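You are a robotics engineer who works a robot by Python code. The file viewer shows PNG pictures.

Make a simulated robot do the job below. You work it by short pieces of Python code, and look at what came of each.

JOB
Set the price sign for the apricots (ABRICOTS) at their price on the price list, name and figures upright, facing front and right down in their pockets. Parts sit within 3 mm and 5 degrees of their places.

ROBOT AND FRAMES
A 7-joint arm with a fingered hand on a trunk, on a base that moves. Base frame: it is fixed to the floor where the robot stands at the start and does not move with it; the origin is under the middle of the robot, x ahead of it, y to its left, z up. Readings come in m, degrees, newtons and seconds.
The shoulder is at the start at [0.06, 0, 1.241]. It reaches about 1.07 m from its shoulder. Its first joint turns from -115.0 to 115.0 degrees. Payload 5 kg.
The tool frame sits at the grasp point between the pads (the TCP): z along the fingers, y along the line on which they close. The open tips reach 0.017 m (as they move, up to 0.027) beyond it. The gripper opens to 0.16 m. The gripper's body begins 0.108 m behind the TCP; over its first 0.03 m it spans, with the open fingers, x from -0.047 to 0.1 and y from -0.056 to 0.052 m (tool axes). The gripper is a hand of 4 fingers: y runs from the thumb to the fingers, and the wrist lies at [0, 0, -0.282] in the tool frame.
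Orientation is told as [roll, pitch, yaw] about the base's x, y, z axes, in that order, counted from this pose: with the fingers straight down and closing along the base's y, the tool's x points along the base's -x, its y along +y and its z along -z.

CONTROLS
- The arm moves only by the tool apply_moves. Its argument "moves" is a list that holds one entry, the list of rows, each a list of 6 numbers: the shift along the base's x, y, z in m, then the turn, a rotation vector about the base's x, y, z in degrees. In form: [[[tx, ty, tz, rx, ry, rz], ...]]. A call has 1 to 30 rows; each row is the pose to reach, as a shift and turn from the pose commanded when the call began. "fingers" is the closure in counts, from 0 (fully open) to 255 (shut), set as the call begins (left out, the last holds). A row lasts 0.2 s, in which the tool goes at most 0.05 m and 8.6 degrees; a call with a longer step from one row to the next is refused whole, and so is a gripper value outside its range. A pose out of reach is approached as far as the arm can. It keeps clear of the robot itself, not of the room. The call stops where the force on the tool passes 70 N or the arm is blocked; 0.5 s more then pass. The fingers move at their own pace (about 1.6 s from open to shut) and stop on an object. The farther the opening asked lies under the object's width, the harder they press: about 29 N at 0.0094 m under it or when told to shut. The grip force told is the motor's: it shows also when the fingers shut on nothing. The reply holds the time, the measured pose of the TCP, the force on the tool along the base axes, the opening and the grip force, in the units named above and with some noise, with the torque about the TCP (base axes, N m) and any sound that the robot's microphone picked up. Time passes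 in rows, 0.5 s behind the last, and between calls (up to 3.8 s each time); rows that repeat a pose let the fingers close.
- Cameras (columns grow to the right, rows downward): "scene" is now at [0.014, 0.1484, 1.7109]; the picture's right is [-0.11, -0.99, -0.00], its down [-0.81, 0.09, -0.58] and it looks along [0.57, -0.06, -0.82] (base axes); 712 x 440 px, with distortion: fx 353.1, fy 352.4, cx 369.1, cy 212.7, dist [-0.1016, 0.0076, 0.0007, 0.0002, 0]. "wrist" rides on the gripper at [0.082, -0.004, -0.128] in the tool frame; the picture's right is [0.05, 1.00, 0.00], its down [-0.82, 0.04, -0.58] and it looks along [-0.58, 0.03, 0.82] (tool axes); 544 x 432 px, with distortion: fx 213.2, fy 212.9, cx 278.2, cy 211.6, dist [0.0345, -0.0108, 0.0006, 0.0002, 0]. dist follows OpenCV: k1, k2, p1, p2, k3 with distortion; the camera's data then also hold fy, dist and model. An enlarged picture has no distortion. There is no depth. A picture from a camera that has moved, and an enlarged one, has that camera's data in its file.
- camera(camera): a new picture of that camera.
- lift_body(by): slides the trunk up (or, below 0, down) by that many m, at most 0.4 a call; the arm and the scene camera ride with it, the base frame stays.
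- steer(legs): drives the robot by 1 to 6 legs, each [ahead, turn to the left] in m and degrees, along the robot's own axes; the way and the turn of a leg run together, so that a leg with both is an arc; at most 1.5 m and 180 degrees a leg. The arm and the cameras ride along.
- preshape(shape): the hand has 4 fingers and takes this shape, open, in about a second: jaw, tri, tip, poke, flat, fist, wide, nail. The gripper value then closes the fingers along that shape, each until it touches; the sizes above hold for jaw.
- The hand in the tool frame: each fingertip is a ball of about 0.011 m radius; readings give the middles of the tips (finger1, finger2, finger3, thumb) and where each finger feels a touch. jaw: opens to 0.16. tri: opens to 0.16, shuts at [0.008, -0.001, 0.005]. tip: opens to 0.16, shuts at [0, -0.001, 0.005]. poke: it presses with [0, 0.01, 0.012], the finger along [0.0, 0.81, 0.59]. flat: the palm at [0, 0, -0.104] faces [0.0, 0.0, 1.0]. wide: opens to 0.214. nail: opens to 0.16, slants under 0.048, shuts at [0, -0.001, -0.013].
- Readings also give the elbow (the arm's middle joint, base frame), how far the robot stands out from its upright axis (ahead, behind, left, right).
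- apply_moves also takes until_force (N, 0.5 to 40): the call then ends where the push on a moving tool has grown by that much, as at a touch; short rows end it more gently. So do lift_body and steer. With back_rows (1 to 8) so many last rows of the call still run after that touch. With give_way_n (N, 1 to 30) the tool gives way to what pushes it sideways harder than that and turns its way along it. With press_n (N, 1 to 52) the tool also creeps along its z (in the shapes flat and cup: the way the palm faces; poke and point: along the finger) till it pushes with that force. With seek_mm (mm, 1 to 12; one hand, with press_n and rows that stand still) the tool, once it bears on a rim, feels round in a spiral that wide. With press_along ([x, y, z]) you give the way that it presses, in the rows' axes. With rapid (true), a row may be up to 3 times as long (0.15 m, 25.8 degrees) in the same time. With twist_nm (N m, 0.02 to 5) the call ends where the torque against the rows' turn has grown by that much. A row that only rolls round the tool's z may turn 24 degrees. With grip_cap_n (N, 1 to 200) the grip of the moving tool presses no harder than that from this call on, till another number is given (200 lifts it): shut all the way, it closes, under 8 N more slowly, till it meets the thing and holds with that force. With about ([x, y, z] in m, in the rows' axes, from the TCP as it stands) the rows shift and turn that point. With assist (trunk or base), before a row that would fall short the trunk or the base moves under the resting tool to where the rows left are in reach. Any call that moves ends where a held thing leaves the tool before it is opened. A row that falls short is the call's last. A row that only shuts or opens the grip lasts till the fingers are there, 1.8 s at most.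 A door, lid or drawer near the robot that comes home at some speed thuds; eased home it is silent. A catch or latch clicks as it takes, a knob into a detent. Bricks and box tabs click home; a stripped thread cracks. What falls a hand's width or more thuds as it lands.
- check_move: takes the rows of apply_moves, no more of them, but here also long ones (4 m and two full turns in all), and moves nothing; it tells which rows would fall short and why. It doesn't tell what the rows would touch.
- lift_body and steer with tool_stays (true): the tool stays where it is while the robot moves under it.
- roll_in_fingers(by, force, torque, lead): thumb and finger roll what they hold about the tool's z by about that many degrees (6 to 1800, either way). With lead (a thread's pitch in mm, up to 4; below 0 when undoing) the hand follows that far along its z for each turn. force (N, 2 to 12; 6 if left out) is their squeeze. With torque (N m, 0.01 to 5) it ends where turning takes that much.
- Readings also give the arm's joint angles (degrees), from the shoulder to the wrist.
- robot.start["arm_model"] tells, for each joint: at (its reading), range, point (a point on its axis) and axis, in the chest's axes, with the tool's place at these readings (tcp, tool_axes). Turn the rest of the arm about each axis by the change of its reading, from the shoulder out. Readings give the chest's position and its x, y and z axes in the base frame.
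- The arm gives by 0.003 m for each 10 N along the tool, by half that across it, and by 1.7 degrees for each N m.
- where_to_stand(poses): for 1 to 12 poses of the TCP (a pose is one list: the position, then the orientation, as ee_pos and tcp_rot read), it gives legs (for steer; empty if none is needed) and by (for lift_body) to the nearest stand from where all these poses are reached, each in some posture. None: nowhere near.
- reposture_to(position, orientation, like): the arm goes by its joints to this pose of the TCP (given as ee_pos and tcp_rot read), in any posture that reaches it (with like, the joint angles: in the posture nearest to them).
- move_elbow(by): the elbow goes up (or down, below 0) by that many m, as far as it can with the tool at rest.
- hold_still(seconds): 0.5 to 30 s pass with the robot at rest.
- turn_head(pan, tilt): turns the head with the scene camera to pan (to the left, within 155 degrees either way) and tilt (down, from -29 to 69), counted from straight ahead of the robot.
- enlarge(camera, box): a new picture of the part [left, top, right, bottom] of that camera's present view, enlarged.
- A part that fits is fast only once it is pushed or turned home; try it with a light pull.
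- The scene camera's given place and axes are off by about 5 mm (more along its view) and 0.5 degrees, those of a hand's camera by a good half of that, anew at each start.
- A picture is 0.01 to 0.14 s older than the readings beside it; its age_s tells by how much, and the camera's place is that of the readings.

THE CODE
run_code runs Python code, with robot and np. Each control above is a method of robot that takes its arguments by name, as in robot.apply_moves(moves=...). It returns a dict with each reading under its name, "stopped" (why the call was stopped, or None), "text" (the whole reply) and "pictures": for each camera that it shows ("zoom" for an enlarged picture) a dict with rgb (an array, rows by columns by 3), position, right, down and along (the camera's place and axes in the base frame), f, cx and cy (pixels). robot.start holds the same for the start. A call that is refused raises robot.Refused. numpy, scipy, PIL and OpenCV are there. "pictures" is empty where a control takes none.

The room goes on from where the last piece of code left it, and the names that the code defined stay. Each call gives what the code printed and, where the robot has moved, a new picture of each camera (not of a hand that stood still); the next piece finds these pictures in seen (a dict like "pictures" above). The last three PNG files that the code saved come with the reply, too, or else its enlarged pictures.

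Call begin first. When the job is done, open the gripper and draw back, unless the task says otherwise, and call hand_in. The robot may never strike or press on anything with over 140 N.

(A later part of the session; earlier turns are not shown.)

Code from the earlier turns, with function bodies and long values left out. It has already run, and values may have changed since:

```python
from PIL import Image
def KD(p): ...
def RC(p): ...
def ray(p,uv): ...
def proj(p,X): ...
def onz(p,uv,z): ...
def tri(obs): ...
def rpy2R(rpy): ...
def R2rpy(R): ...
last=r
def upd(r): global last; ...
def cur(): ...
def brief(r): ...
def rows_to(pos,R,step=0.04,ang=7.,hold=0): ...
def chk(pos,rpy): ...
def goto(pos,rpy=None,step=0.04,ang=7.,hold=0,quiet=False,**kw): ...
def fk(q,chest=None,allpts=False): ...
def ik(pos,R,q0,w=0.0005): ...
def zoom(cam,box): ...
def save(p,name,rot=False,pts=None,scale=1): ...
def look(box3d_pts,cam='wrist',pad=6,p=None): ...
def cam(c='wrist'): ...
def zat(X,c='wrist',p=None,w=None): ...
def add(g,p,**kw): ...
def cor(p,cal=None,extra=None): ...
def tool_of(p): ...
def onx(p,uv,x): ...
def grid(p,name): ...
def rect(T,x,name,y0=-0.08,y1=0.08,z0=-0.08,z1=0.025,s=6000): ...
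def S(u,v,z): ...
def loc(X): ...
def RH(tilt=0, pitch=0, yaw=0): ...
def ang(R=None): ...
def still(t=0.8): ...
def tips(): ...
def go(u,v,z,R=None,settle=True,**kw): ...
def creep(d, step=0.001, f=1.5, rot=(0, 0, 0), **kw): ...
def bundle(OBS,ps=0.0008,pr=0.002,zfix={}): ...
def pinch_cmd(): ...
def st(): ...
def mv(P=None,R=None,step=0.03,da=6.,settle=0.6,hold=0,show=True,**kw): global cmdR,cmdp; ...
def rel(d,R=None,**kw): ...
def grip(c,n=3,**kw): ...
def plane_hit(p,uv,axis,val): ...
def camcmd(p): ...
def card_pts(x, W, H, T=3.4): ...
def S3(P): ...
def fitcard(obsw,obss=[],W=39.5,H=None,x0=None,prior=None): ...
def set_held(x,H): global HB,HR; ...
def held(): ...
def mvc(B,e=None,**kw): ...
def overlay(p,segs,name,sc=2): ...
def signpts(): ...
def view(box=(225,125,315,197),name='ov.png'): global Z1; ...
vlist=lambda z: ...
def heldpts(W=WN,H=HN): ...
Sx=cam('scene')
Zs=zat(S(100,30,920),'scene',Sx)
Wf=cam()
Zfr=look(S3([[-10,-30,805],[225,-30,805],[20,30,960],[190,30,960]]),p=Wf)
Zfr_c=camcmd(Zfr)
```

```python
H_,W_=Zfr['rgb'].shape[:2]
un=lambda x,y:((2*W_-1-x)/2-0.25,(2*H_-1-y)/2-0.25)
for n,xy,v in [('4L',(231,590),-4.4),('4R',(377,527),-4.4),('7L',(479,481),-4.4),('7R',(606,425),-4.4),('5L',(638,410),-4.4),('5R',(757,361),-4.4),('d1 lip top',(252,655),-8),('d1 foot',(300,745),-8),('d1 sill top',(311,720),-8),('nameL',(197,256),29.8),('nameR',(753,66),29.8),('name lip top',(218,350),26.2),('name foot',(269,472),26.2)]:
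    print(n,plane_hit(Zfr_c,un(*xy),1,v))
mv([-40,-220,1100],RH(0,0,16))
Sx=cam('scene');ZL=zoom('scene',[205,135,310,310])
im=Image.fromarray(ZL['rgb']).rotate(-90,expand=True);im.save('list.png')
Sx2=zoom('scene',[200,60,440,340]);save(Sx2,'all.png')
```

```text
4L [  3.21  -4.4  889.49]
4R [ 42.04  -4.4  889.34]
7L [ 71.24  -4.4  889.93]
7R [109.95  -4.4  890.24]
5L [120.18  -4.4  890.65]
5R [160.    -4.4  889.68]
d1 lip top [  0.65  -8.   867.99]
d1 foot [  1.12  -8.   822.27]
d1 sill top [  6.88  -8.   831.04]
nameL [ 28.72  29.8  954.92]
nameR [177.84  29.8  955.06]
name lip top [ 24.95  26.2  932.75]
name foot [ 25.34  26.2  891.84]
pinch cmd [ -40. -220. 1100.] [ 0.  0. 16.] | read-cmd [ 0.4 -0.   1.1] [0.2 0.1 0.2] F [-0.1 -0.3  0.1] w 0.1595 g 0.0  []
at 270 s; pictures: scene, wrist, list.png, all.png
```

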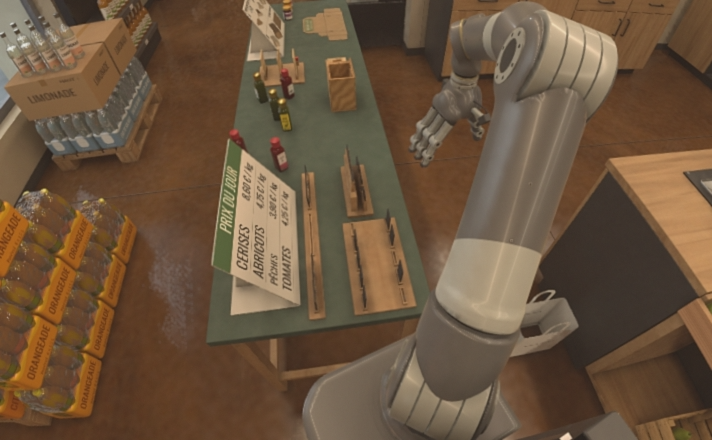

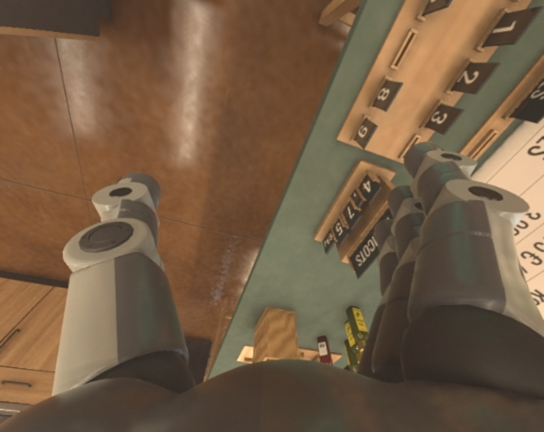

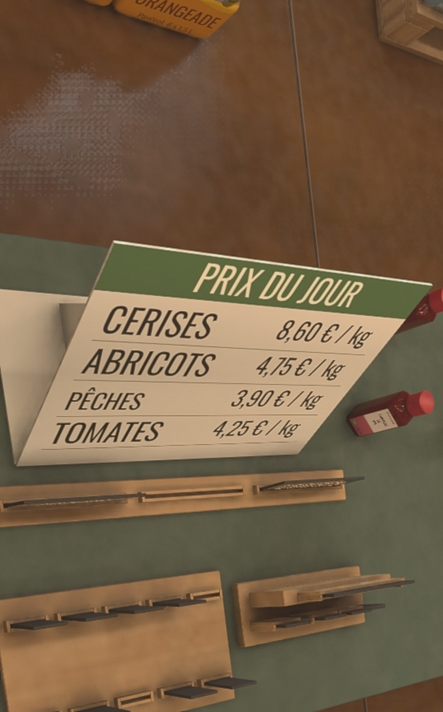

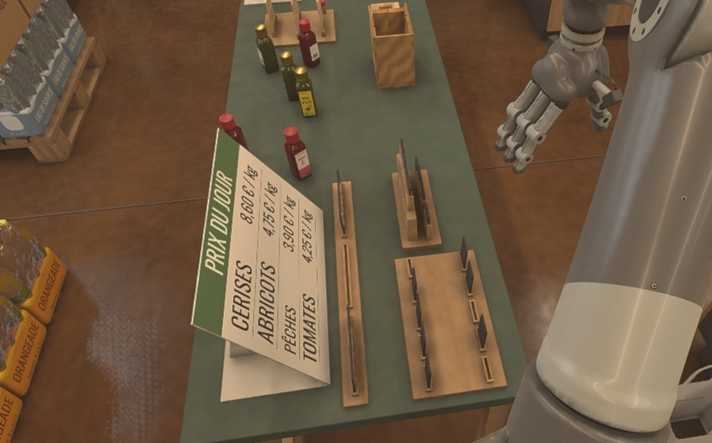

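Request:
hand_in()

```text
Handed in.
```

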